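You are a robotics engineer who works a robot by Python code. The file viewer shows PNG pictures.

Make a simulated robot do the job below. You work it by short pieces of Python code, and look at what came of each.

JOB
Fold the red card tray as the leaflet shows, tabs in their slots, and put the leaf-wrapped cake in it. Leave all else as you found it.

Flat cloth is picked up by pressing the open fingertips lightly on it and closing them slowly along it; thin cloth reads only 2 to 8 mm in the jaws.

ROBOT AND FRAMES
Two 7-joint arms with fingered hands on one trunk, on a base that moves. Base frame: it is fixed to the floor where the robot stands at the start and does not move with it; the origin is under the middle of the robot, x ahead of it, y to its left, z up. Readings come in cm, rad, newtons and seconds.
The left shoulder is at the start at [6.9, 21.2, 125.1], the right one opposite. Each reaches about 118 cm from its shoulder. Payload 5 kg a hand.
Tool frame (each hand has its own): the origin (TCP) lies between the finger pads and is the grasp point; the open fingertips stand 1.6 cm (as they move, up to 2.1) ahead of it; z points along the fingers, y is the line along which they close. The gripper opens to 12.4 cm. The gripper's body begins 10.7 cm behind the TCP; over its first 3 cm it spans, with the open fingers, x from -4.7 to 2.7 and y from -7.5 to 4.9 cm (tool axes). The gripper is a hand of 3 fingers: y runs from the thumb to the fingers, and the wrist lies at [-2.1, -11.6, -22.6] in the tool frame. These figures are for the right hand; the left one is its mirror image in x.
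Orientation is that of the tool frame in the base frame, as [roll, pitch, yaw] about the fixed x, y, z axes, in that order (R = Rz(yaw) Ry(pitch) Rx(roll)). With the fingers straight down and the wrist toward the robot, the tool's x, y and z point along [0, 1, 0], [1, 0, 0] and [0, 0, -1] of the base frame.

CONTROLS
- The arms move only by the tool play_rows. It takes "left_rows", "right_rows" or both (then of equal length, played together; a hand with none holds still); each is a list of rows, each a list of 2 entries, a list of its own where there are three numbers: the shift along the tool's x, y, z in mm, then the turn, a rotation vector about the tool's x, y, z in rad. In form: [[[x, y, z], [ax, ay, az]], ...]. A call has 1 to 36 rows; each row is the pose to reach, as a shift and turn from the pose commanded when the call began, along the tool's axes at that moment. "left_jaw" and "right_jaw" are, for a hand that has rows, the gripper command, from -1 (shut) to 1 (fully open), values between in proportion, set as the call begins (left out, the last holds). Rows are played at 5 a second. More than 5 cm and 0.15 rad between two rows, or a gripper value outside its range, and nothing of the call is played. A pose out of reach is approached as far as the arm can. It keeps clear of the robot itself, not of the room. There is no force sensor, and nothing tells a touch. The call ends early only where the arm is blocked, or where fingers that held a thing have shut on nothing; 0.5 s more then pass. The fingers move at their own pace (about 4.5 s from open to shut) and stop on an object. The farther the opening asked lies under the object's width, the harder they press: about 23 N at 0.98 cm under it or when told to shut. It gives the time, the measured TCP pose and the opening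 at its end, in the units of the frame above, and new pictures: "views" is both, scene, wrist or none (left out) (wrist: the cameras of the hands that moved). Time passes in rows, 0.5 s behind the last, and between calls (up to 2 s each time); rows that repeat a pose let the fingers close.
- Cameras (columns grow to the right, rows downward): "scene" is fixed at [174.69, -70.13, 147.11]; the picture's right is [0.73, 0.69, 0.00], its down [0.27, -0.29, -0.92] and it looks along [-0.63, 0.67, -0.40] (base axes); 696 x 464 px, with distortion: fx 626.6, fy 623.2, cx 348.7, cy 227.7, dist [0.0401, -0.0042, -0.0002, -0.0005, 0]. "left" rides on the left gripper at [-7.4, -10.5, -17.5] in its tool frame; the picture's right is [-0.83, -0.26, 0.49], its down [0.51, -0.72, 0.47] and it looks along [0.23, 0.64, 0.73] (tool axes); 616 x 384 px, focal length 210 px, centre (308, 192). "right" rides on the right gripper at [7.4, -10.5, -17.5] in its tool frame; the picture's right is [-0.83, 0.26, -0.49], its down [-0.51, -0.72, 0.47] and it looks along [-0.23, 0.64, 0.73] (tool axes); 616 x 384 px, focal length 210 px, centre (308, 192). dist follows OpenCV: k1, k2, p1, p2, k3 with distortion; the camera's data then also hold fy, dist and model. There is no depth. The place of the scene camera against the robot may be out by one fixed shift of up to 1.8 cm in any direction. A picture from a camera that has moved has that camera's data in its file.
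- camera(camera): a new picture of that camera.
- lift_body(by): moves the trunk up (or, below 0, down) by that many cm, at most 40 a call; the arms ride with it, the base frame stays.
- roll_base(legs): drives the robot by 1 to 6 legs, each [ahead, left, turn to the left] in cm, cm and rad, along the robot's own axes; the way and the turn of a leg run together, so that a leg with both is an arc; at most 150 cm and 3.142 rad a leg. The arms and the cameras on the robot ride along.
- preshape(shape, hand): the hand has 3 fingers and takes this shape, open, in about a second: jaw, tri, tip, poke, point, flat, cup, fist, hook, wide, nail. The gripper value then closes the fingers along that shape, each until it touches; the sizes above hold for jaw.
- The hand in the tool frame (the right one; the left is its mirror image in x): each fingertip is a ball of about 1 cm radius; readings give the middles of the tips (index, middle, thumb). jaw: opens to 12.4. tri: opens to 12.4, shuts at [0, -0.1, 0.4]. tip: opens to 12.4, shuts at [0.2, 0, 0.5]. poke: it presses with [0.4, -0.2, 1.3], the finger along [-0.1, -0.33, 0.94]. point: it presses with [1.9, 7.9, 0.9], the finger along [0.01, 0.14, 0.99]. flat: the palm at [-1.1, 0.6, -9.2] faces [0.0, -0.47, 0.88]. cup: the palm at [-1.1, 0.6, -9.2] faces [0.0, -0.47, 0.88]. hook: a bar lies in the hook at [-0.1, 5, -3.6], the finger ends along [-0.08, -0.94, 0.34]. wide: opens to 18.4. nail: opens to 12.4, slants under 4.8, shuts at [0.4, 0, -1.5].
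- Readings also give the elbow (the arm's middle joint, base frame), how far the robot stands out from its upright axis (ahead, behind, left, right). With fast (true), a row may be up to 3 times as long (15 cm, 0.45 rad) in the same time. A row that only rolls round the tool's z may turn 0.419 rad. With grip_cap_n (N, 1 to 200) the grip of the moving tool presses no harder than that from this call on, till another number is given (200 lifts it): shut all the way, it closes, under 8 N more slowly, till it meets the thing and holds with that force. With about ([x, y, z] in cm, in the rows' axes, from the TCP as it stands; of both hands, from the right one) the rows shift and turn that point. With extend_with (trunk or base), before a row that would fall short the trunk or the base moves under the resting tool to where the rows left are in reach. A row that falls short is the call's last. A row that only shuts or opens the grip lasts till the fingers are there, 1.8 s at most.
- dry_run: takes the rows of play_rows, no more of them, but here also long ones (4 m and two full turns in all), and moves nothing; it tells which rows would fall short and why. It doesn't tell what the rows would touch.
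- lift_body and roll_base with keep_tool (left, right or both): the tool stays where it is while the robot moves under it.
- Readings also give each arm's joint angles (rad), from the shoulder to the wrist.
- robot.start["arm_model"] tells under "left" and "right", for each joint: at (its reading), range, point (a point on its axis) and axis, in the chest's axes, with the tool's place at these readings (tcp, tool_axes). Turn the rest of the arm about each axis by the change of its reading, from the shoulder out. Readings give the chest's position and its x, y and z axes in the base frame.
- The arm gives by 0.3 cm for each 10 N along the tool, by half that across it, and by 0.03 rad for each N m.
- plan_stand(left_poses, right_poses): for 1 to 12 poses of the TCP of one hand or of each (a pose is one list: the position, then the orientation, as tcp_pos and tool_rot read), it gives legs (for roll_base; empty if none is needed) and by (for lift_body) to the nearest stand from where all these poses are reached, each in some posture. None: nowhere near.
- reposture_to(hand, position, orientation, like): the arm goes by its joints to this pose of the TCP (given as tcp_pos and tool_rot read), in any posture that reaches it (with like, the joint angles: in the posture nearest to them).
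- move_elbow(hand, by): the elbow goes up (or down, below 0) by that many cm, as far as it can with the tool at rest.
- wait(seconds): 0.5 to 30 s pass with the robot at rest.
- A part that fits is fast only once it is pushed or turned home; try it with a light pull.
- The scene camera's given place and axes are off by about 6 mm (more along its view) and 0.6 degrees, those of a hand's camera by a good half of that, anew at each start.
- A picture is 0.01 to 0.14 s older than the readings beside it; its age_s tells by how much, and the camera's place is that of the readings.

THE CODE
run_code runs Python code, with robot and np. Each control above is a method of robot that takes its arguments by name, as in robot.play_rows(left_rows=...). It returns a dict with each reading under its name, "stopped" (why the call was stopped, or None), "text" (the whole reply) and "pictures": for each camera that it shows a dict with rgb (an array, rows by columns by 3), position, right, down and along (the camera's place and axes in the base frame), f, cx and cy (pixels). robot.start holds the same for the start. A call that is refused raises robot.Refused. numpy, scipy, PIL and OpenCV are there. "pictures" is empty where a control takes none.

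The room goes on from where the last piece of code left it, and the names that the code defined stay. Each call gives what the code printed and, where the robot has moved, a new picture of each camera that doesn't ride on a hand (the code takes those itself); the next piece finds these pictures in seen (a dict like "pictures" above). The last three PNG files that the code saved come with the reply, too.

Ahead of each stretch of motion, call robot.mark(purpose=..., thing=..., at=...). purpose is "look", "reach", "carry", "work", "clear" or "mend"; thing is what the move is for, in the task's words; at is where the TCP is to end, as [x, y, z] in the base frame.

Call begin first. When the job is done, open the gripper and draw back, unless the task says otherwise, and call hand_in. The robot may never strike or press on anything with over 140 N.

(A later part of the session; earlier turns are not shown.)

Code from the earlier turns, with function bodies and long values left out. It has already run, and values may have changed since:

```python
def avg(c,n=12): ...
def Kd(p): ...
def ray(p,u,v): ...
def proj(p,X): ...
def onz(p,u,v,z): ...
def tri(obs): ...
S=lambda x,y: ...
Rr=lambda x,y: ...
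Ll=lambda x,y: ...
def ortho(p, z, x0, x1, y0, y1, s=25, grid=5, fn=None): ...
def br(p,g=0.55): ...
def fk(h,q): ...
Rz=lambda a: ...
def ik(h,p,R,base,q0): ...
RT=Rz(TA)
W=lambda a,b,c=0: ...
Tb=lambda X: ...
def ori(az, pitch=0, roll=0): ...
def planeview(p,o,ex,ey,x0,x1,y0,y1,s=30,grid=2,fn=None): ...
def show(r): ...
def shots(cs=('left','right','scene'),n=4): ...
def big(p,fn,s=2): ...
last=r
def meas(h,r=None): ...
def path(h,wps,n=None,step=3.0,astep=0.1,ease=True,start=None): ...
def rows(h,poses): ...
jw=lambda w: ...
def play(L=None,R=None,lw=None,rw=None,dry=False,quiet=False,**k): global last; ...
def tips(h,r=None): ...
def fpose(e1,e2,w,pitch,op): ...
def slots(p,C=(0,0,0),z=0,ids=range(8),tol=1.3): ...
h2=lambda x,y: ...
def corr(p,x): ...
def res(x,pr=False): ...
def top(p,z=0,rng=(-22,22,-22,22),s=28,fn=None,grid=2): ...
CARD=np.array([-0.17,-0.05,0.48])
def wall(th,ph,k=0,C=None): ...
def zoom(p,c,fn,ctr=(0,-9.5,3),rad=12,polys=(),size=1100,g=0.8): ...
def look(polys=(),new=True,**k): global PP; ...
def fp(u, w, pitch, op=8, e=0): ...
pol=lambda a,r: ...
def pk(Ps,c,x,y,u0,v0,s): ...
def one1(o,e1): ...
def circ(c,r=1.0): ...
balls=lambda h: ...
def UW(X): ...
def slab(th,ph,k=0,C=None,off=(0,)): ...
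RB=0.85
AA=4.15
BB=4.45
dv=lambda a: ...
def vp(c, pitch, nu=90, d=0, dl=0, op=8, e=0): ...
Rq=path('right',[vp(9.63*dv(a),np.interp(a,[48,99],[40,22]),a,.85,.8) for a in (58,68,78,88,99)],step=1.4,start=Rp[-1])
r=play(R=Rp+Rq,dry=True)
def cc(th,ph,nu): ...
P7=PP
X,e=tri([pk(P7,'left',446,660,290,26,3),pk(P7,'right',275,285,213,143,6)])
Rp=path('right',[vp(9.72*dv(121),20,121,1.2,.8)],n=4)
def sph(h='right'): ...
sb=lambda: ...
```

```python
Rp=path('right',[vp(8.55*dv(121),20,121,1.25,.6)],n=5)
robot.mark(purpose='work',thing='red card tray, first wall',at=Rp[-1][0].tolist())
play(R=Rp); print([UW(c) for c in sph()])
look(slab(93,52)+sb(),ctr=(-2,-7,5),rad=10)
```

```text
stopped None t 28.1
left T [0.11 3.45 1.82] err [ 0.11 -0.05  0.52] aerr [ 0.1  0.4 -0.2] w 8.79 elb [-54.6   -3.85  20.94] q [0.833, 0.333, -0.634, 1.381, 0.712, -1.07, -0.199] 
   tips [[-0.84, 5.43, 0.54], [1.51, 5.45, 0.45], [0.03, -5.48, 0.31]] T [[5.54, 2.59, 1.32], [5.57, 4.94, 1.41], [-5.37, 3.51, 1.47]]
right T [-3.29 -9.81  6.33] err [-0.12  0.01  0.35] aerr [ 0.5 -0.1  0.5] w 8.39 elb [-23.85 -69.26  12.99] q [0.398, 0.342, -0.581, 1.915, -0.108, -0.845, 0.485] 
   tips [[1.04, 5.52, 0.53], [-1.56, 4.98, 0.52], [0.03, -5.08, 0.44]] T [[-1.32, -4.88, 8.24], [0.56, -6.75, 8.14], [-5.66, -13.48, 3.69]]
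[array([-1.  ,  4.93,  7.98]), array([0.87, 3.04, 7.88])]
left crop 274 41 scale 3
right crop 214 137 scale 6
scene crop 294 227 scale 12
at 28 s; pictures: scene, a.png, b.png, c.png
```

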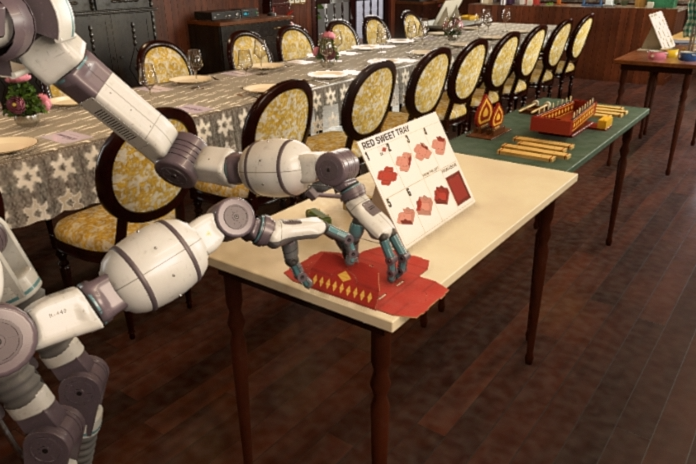

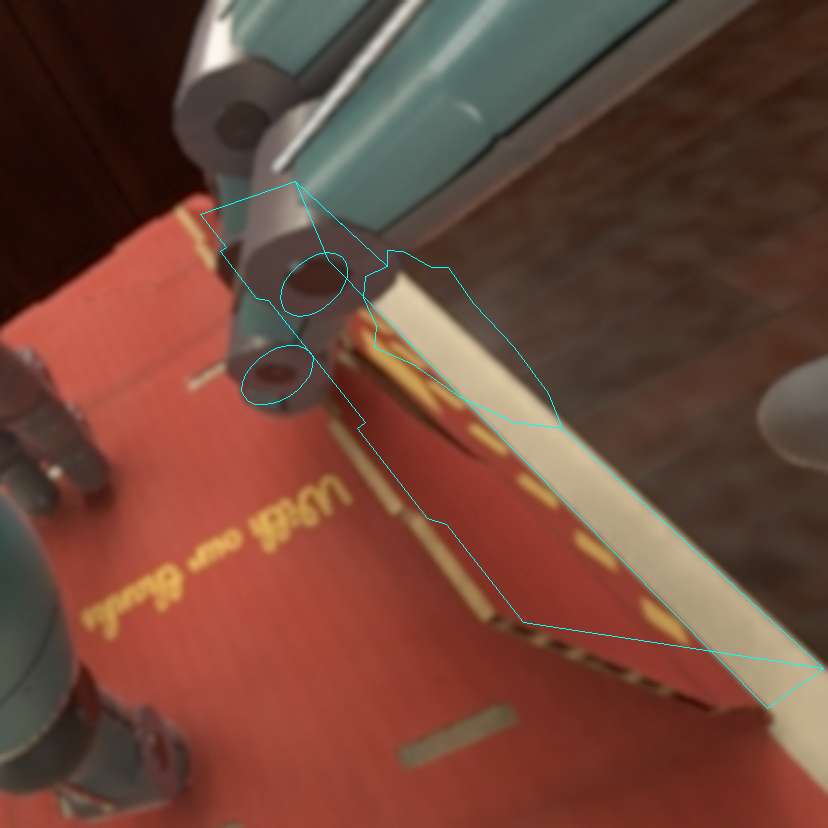

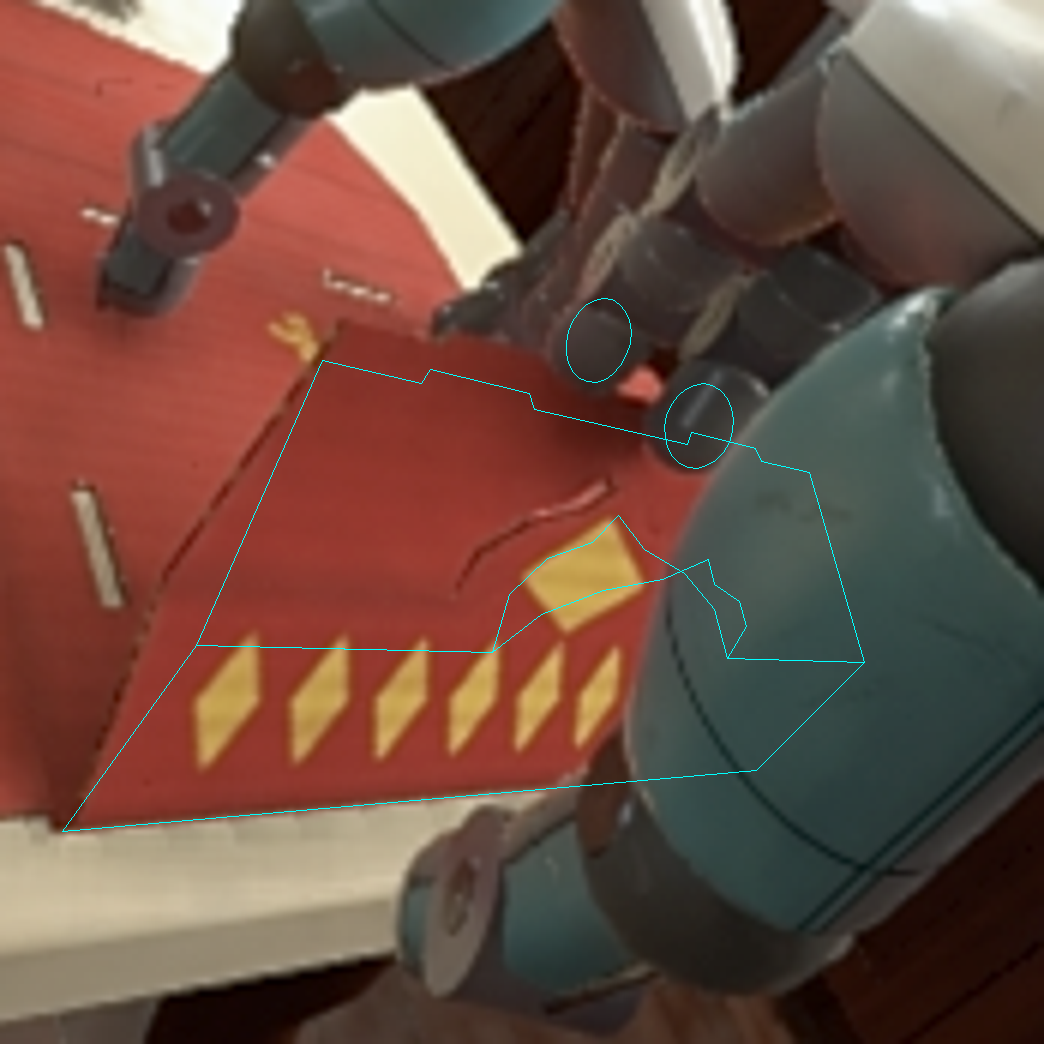

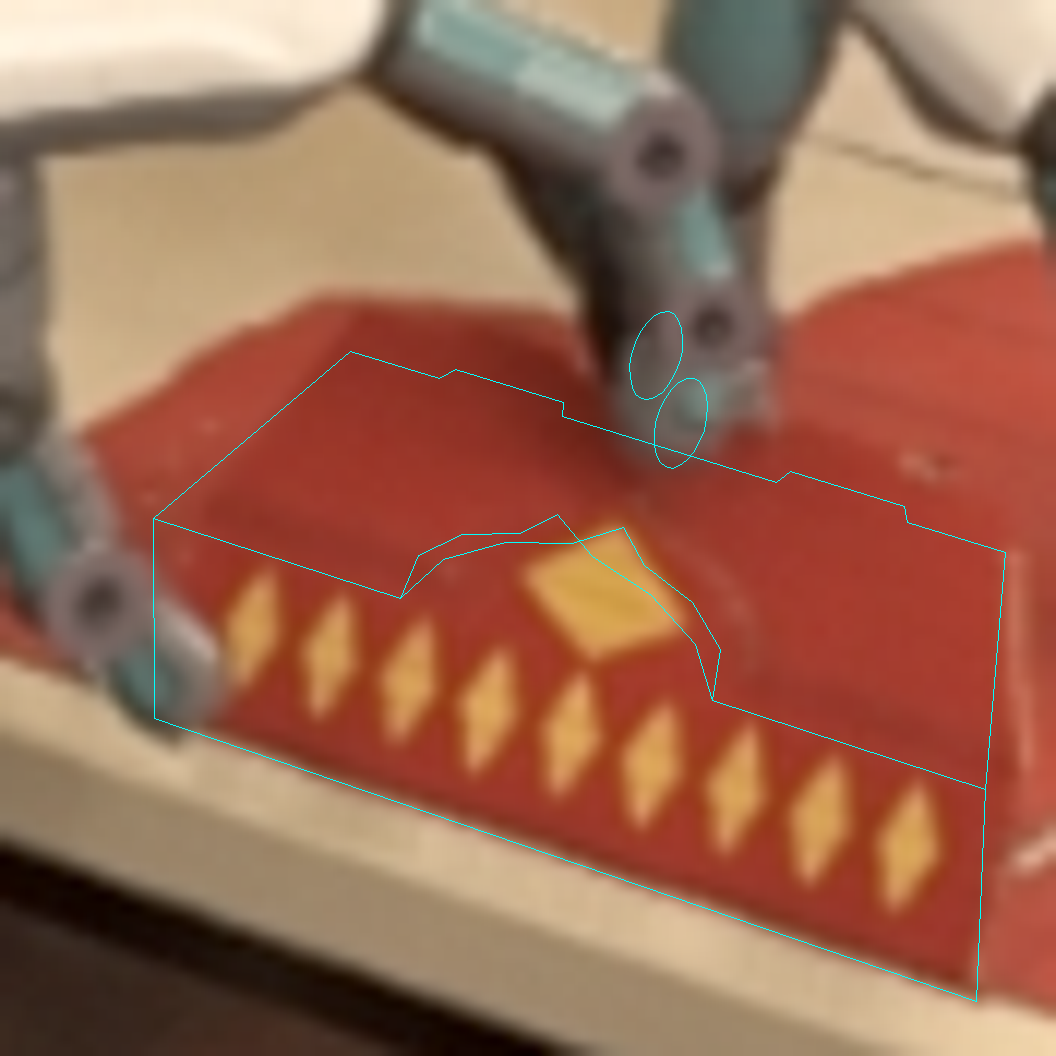

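```python
Rp=path('right',[vp(7.7*dv(121.5),20,121,1.1,.42)],n=4)
play(R=Rp); print([UW(c) for c in sph()])
look(slab(86,66)+sb(),ctr=(-2,-7,5),rad=10)
```

```text
stopped None t 29.4
left T [0.15 3.45 1.82] err [ 0.15 -0.05  0.52] aerr [ 0.1  0.4 -0.2] w 8.79 elb [-54.6   -3.85  20.94] q [0.833, 0.335, -0.634, 1.382, 0.712, -1.07, -0.197] 
   tips [[-0.84, 5.43, 0.54], [1.51, 5.45, 0.45], [0.03, -5.48, 0.31]] T [[5.58, 2.59, 1.32], [5.61, 4.94, 1.41], [-5.33, 3.5, 1.47]]
right T [ -2.77 -10.48   5.23] err [-0.07 -0.05 -0.1 ] aerr [ 0.1 -0.3 -0.1] w 7.77 elb [-20.75 -71.19  14.16] q [0.436, 0.419, -0.623, 1.899, 0.003, -0.799, 0.417] 
   tips [[0.82, 4.29, 0.48], [-1.56, 4.98, 0.52], [0.03, -5.08, 0.44]] T [[-1.64, -6.44, 6.53], [0.73, -7.0, 7.0], [-4.72, -14.45, 2.69]]
[array([-1.35,  3.38,  6.27]), array([1.01, 2.8 , 6.74])]
left crop 274 41 scale 3
right crop 215 124 scale 6
scene crop 294 227 scale 12
at 29 s; pictures: scene, a.png, b.png, c.png
```

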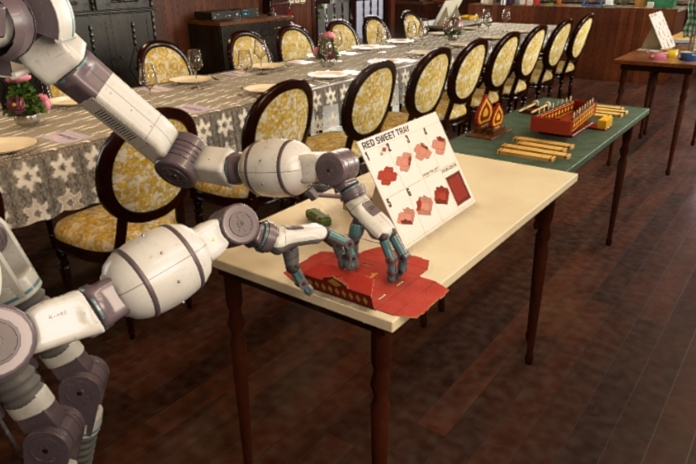

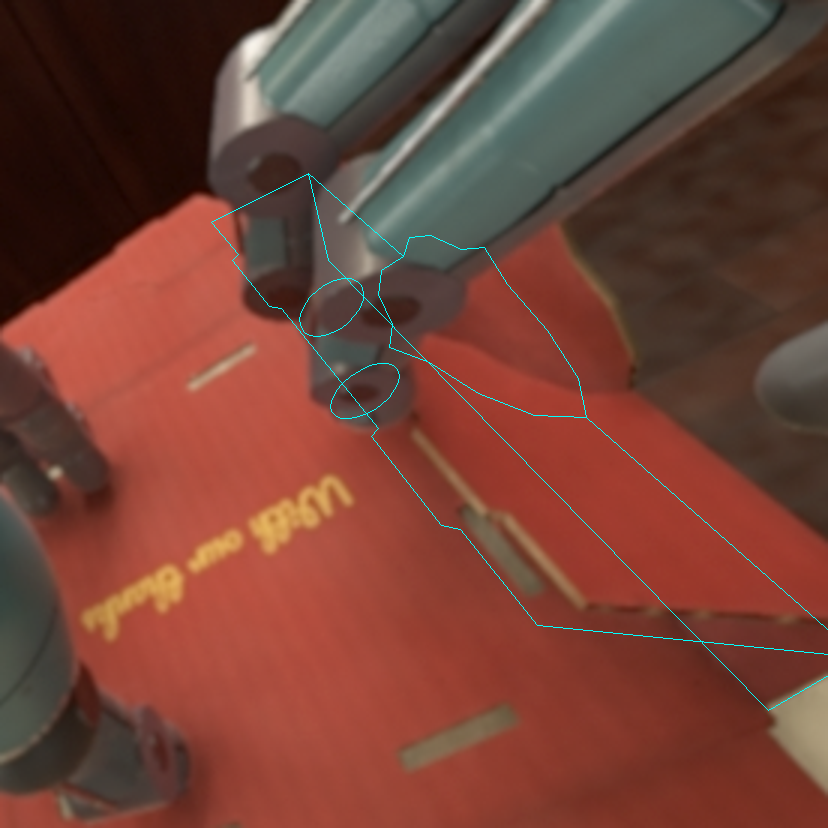

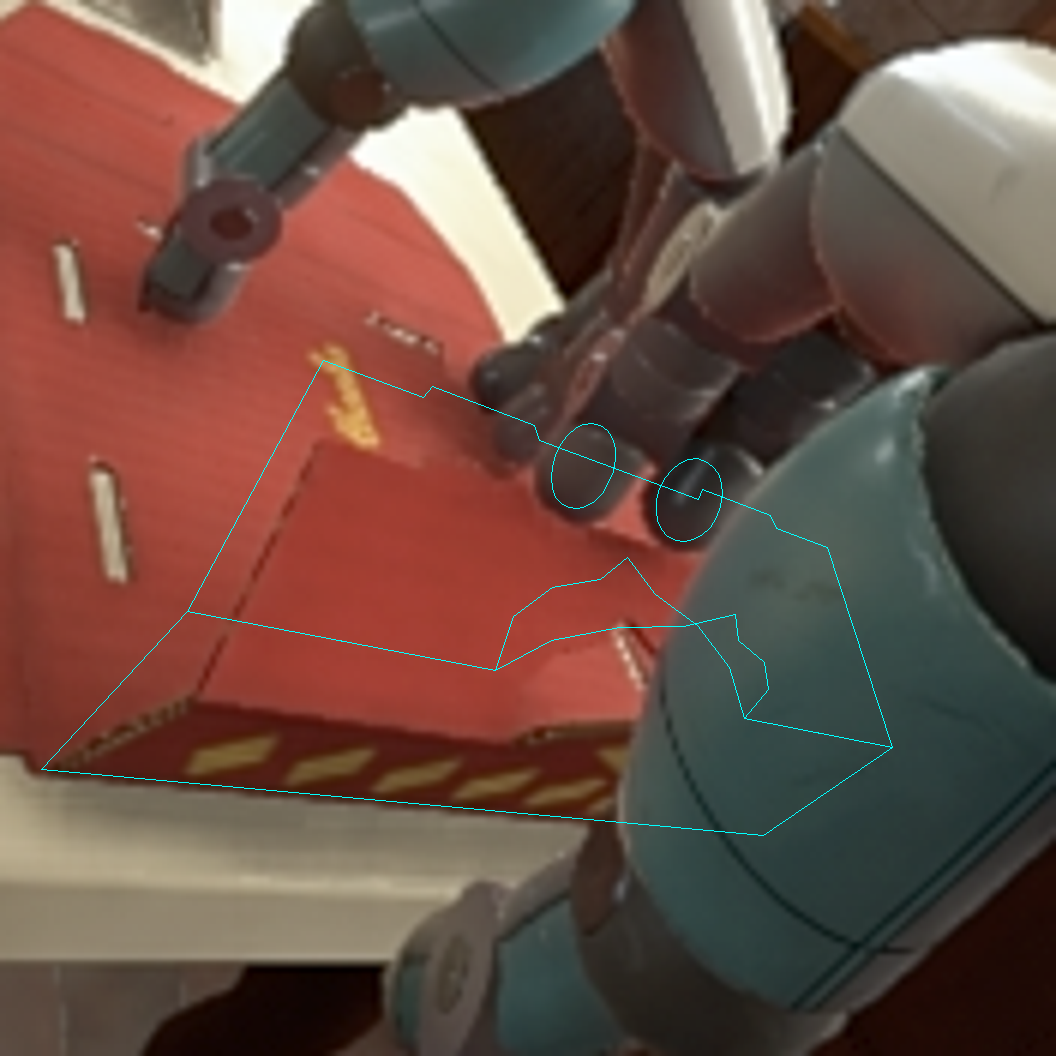

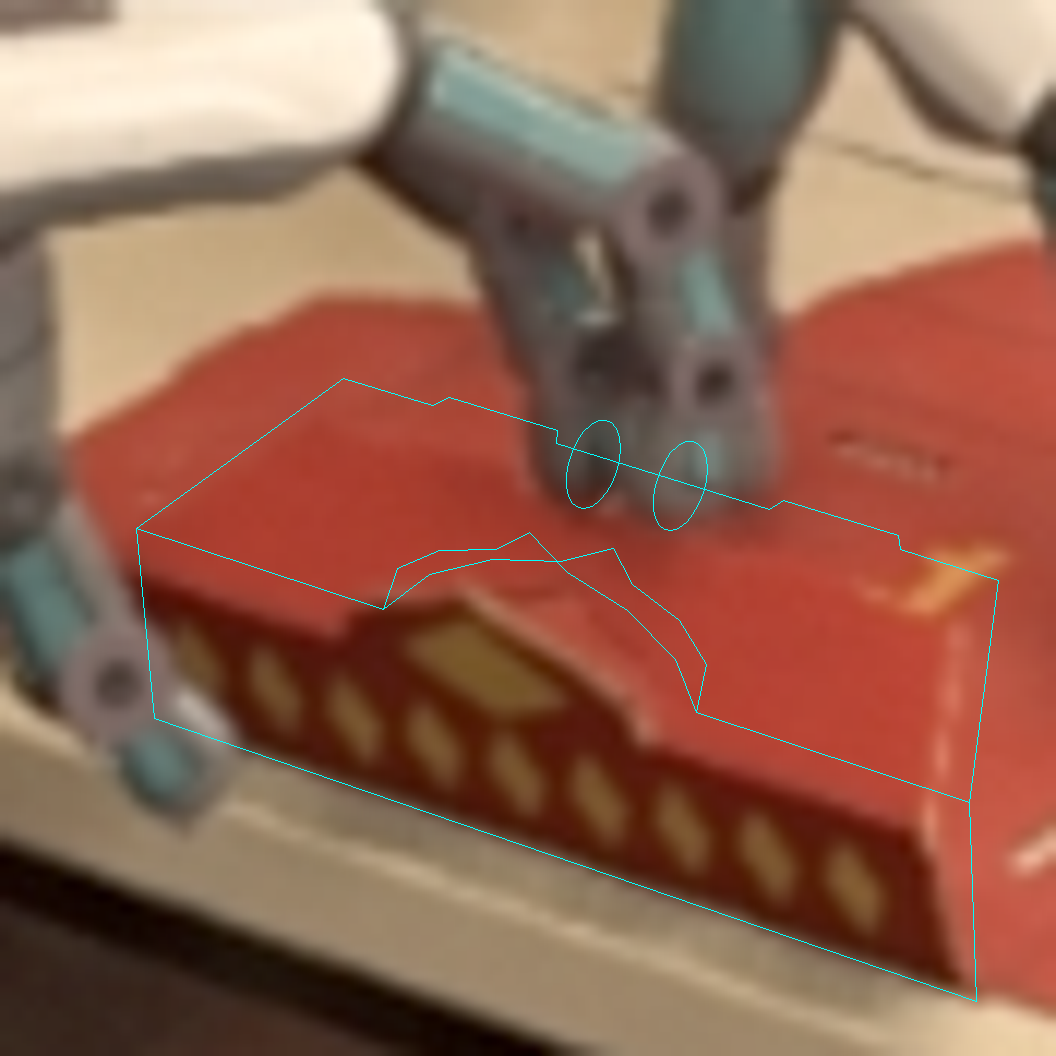

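```python
P8=PP
X,e=tri([pk(P8,'left',586,601,274,41,3),pk(P8,'right',320,442,215,124,6)]); print('W top corner',UW(Tb(X)),e)
print(UW(one1(pk(P8,'scene',918,832,294,227,12),9.15)),UW(one1(pk(P8,'scene',952,620,294,227,12),7.2)))
look(slab(70,89,off=(-.12,))+sb(),new=False,ctr=(-2,-9,4),rad=11)
```

```text
W top corner [-7.15  2.61  5.48] [0.01, 0.01]
[ 9.23 -1.82  4.28] [7.31 2.19 6.11]
left crop 290 22 scale 3
right crop 203 130 scale 5
scene crop 284 229 scale 11
at 29 s; pictures: a.png, b.png, c.png
```

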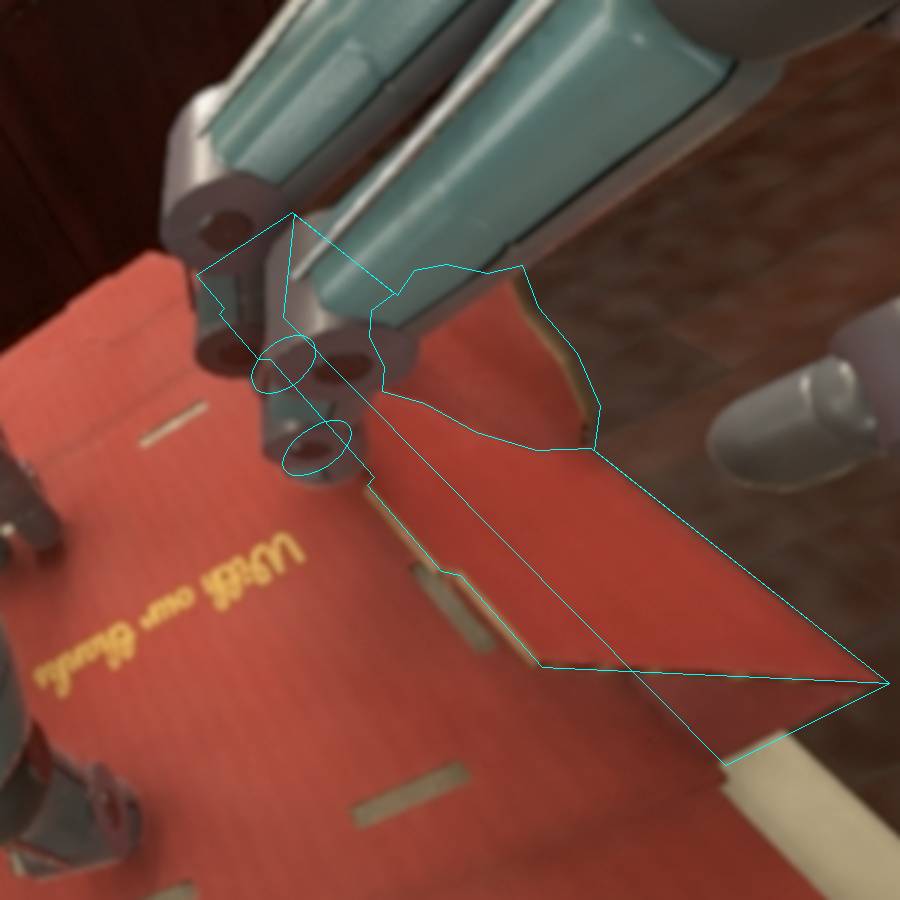

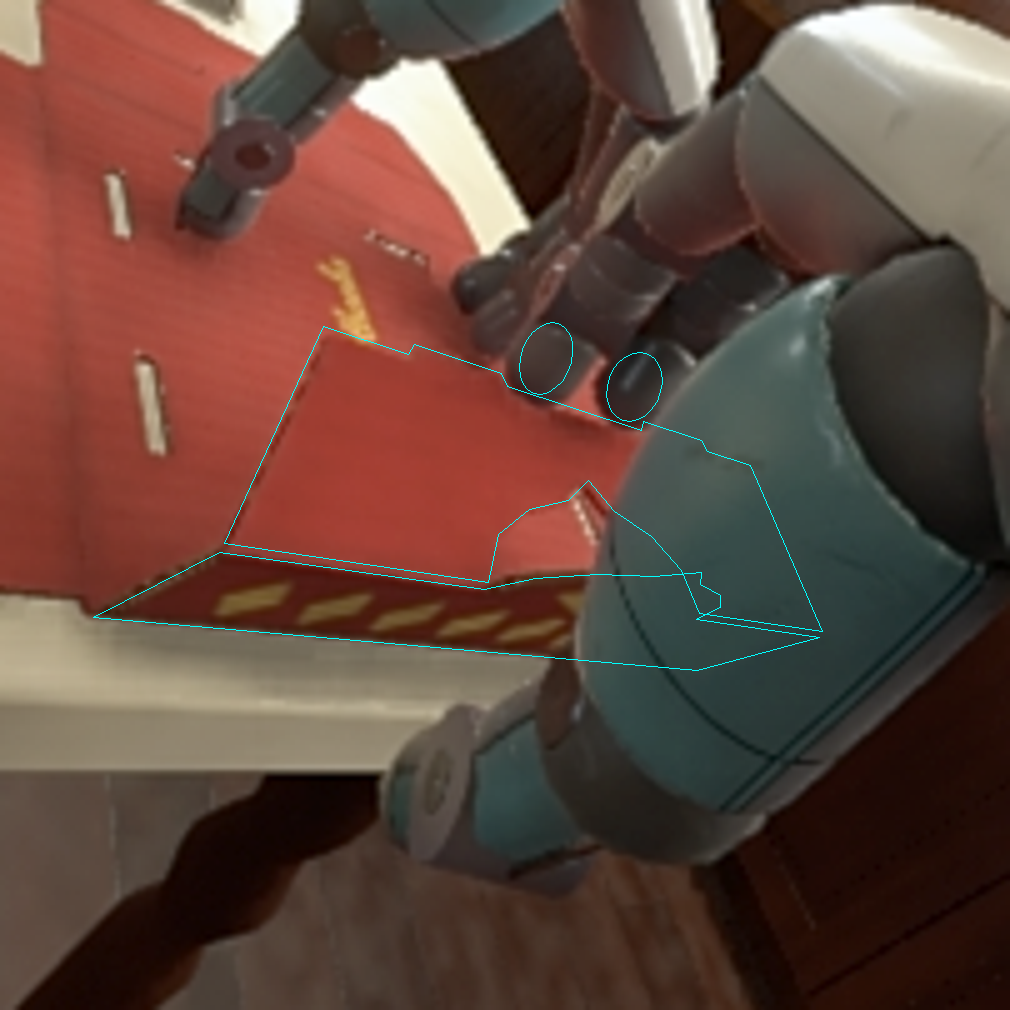

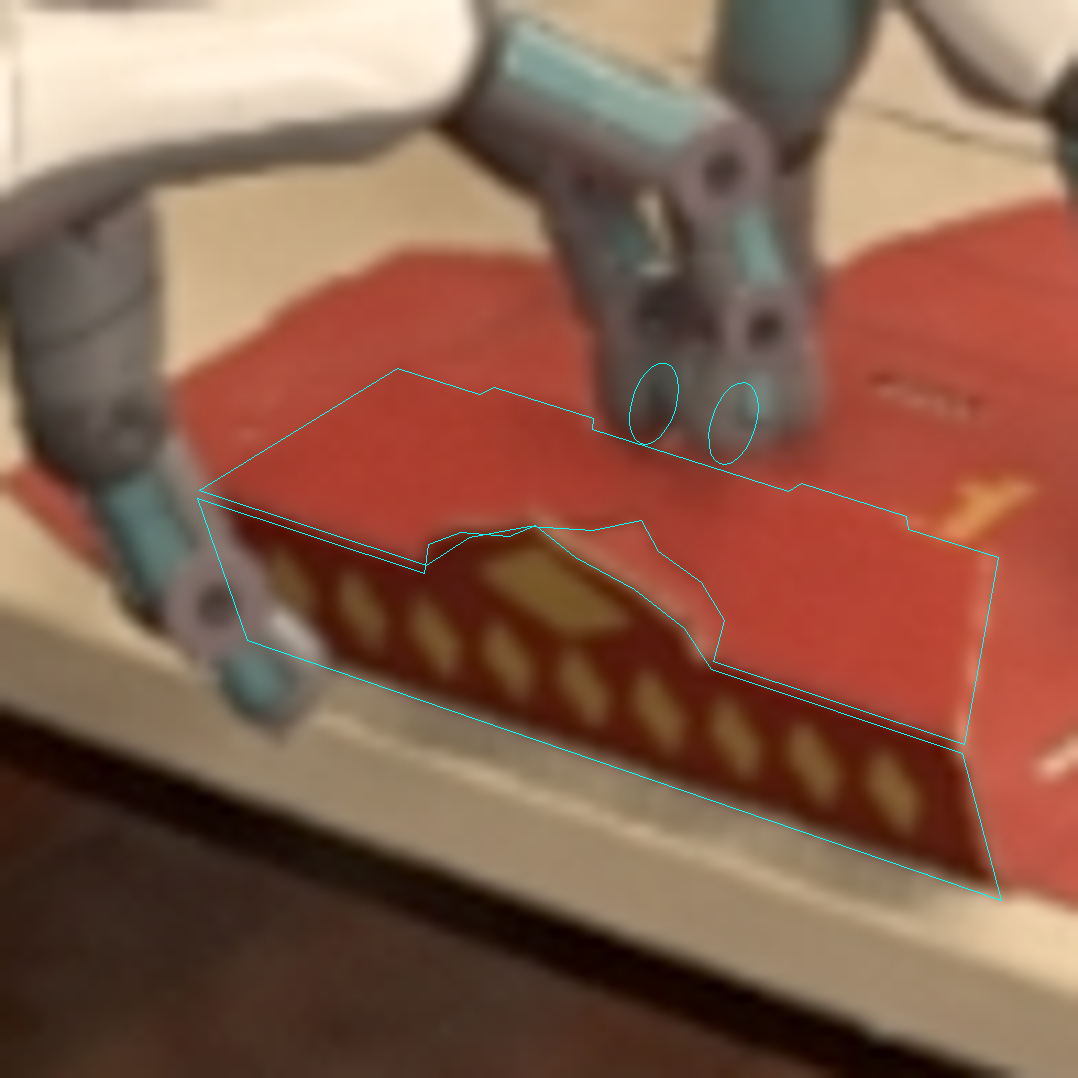

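```python
r=robot.camera(camera='right'); print(r.keys()); print(r['text'])
look(slab(70,89,off=(-.12,))+sb(),ctr=(-2,-9,4),rad=11)
```

```text
dict_keys(['stopped', 'text', 'taken', 'pictures'])
taken
left crop 290 22 scale 3
right crop 203 130 scale 5
scene crop 284 229 scale 11
at 29 s; pictures: a.png, b.png, c.png
```

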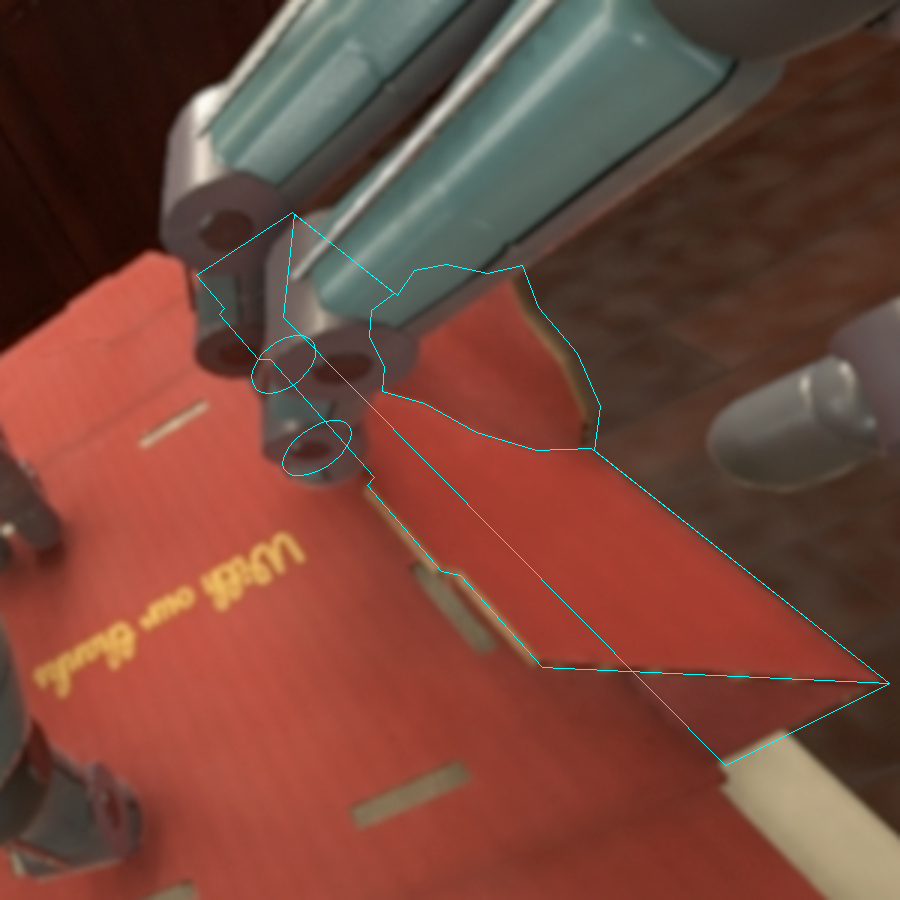

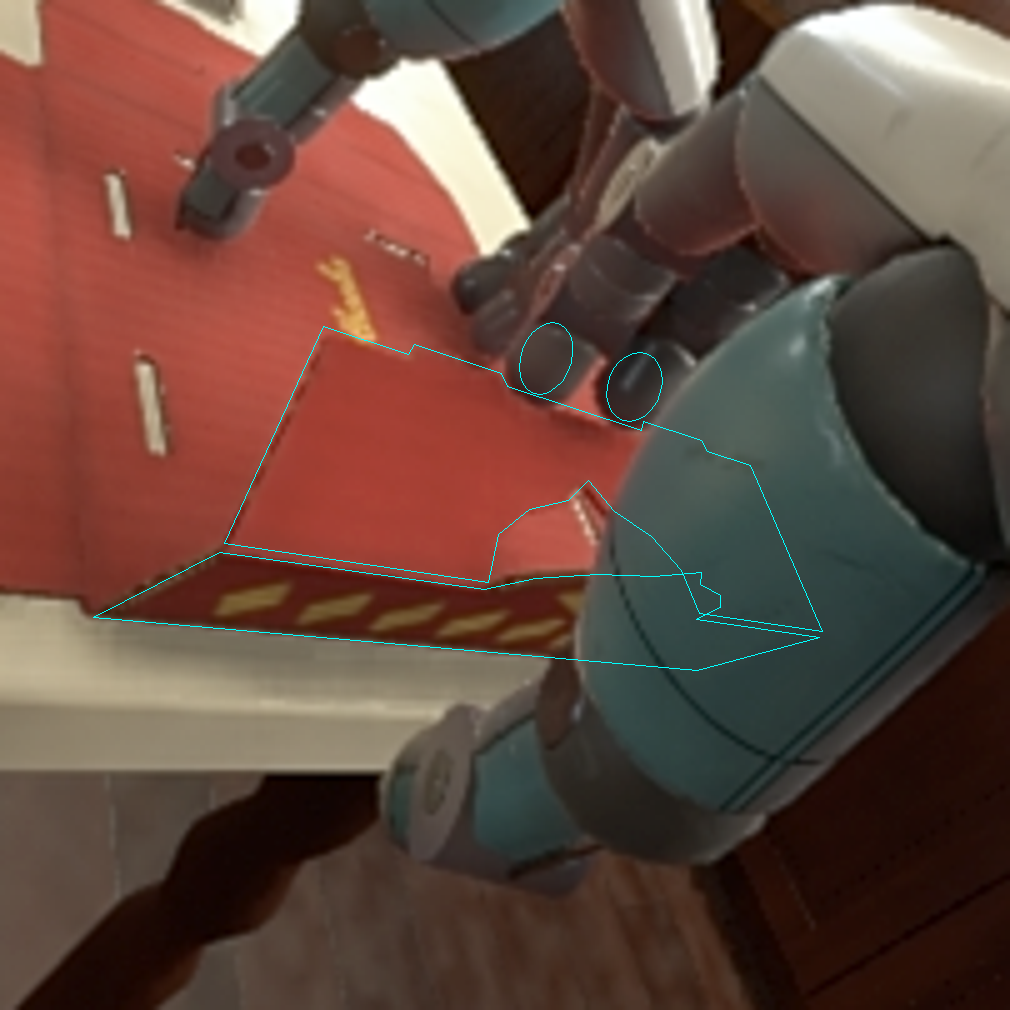

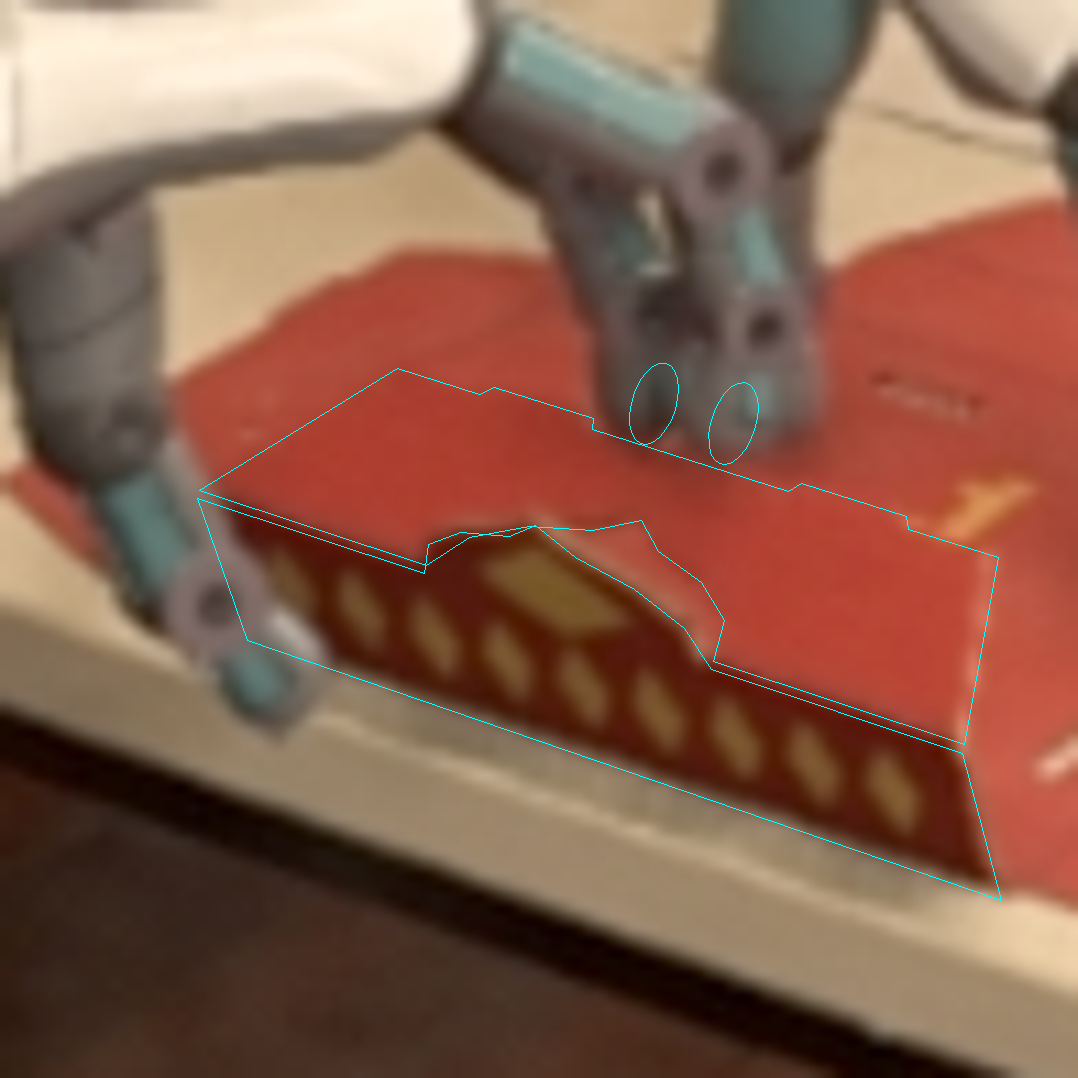

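```python
Rp=[]
for t in np.arange(1,9)/8:
    c=[np.interp(t,[0,.3,.65,1],[4.02,4.3,4.4,4.15]),np.interp(t,[0,1],[6.56,2.5])]
    Rp.append(vp(c,20-12*t,121,1.1*(1-t),.42*(1-t),op=max(4.8,8-2.75*1.6*t)))
robot.mark(purpose='work',thing='red card tray, first wall',at=Rp[-1][0].tolist())
play(R=Rp,rw=4.8); print([UW(c) for c in sph()],UW(tips('right')[2]))
look(slab(82,130,off=(-.12,))+sb()+wall(0,0)[2:],ctr=(-2,-9,3),rad=11)
```

```text
stopped None t 31.5
left T [0.15 3.46 1.82] err [ 0.15 -0.04  0.52] aerr [ 0.1  0.4 -0.2] w 8.8 elb [-54.6   -3.85  20.94] q [0.833, 0.333, -0.634, 1.381, 0.712, -1.068, -0.199] 
   tips [[-0.84, 5.43, 0.54], [1.51, 5.45, 0.45], [0.03, -5.48, 0.31]] T [[5.58, 2.6, 1.32], [5.61, 4.95, 1.41], [-5.33, 3.51, 1.47]]
right T [-0.48 -8.98  2.78] err [-0.06  0.03 -0.14] aerr [-0.1 -0.3 -0.2] w 4.69 elb [ -5.89 -67.21  24.96] q [0.859, 0.588, -0.935, 1.628, 0.935, -0.817, -0.155] 
   tips [[0.78, 3.15, 0.52], [-1.44, 3.47, 0.51], [0.09, -3.17, 0.27]] T [[-1.27, -5.79, 2.7], [0.95, -5.47, 2.76], [-0.55, -12.09, 2.07]]
[array([-1.14,  3.98,  2.35]), array([1.08, 4.29, 2.42])] [-0.48 -2.53  2.07]
left crop 297 36 scale 3
right crop 187 114 scale 4
scene crop 284 233 scale 11
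at 31 s; pictures: scene, a.png, b.png, c.png
```

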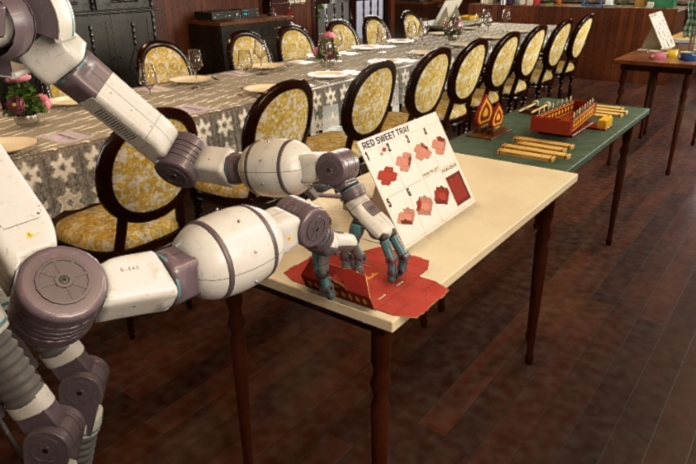

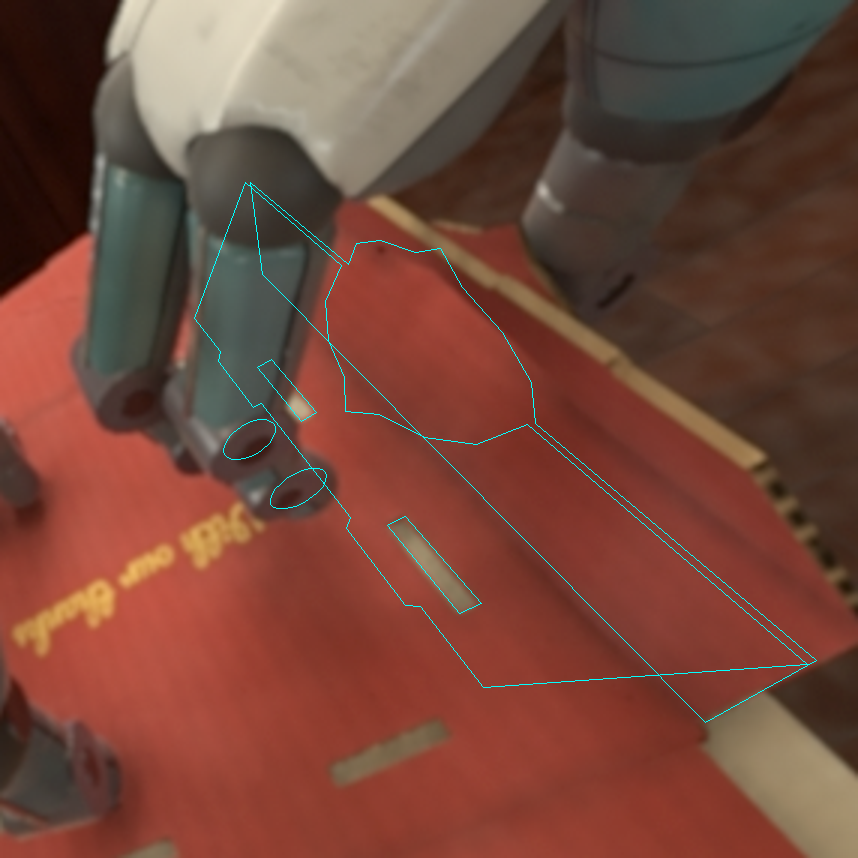

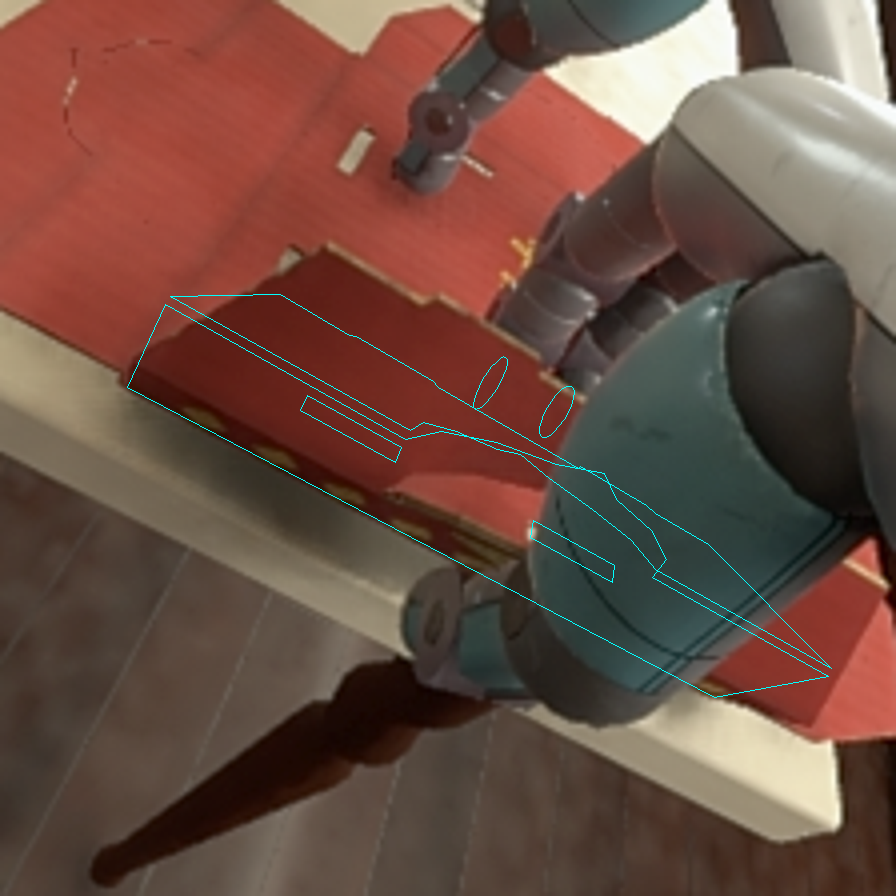

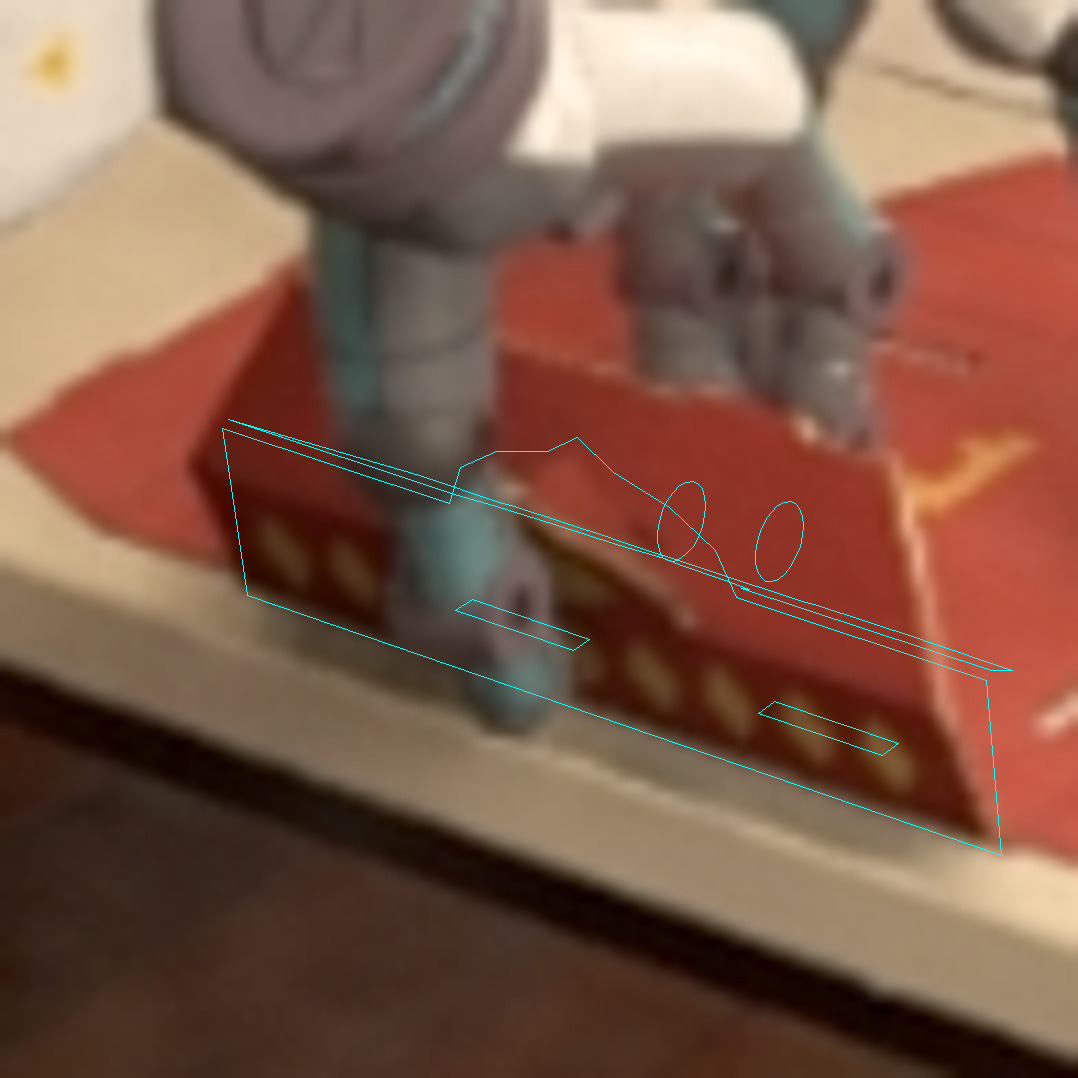

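```python
P9=PP
X,e=tri([pk(P9,'left',765,458,297,36,3),pk(P9,'right',325,250,187,114,4)]); print('W top corner',UW(Tb(X)),e)
look(slab(63,52,off=(-.12,))+sb(),new=False,ctr=(-2,-10,4),rad=12)
```

```text
W top corner [-7.21 -0.73  7.81] [0.03, 0.03]
left crop 287 0 scale 3
right crop 172 100 scale 4
scene crop 276 226 scale 10
at 31 s; pictures: a.png, b.png, c.png
```

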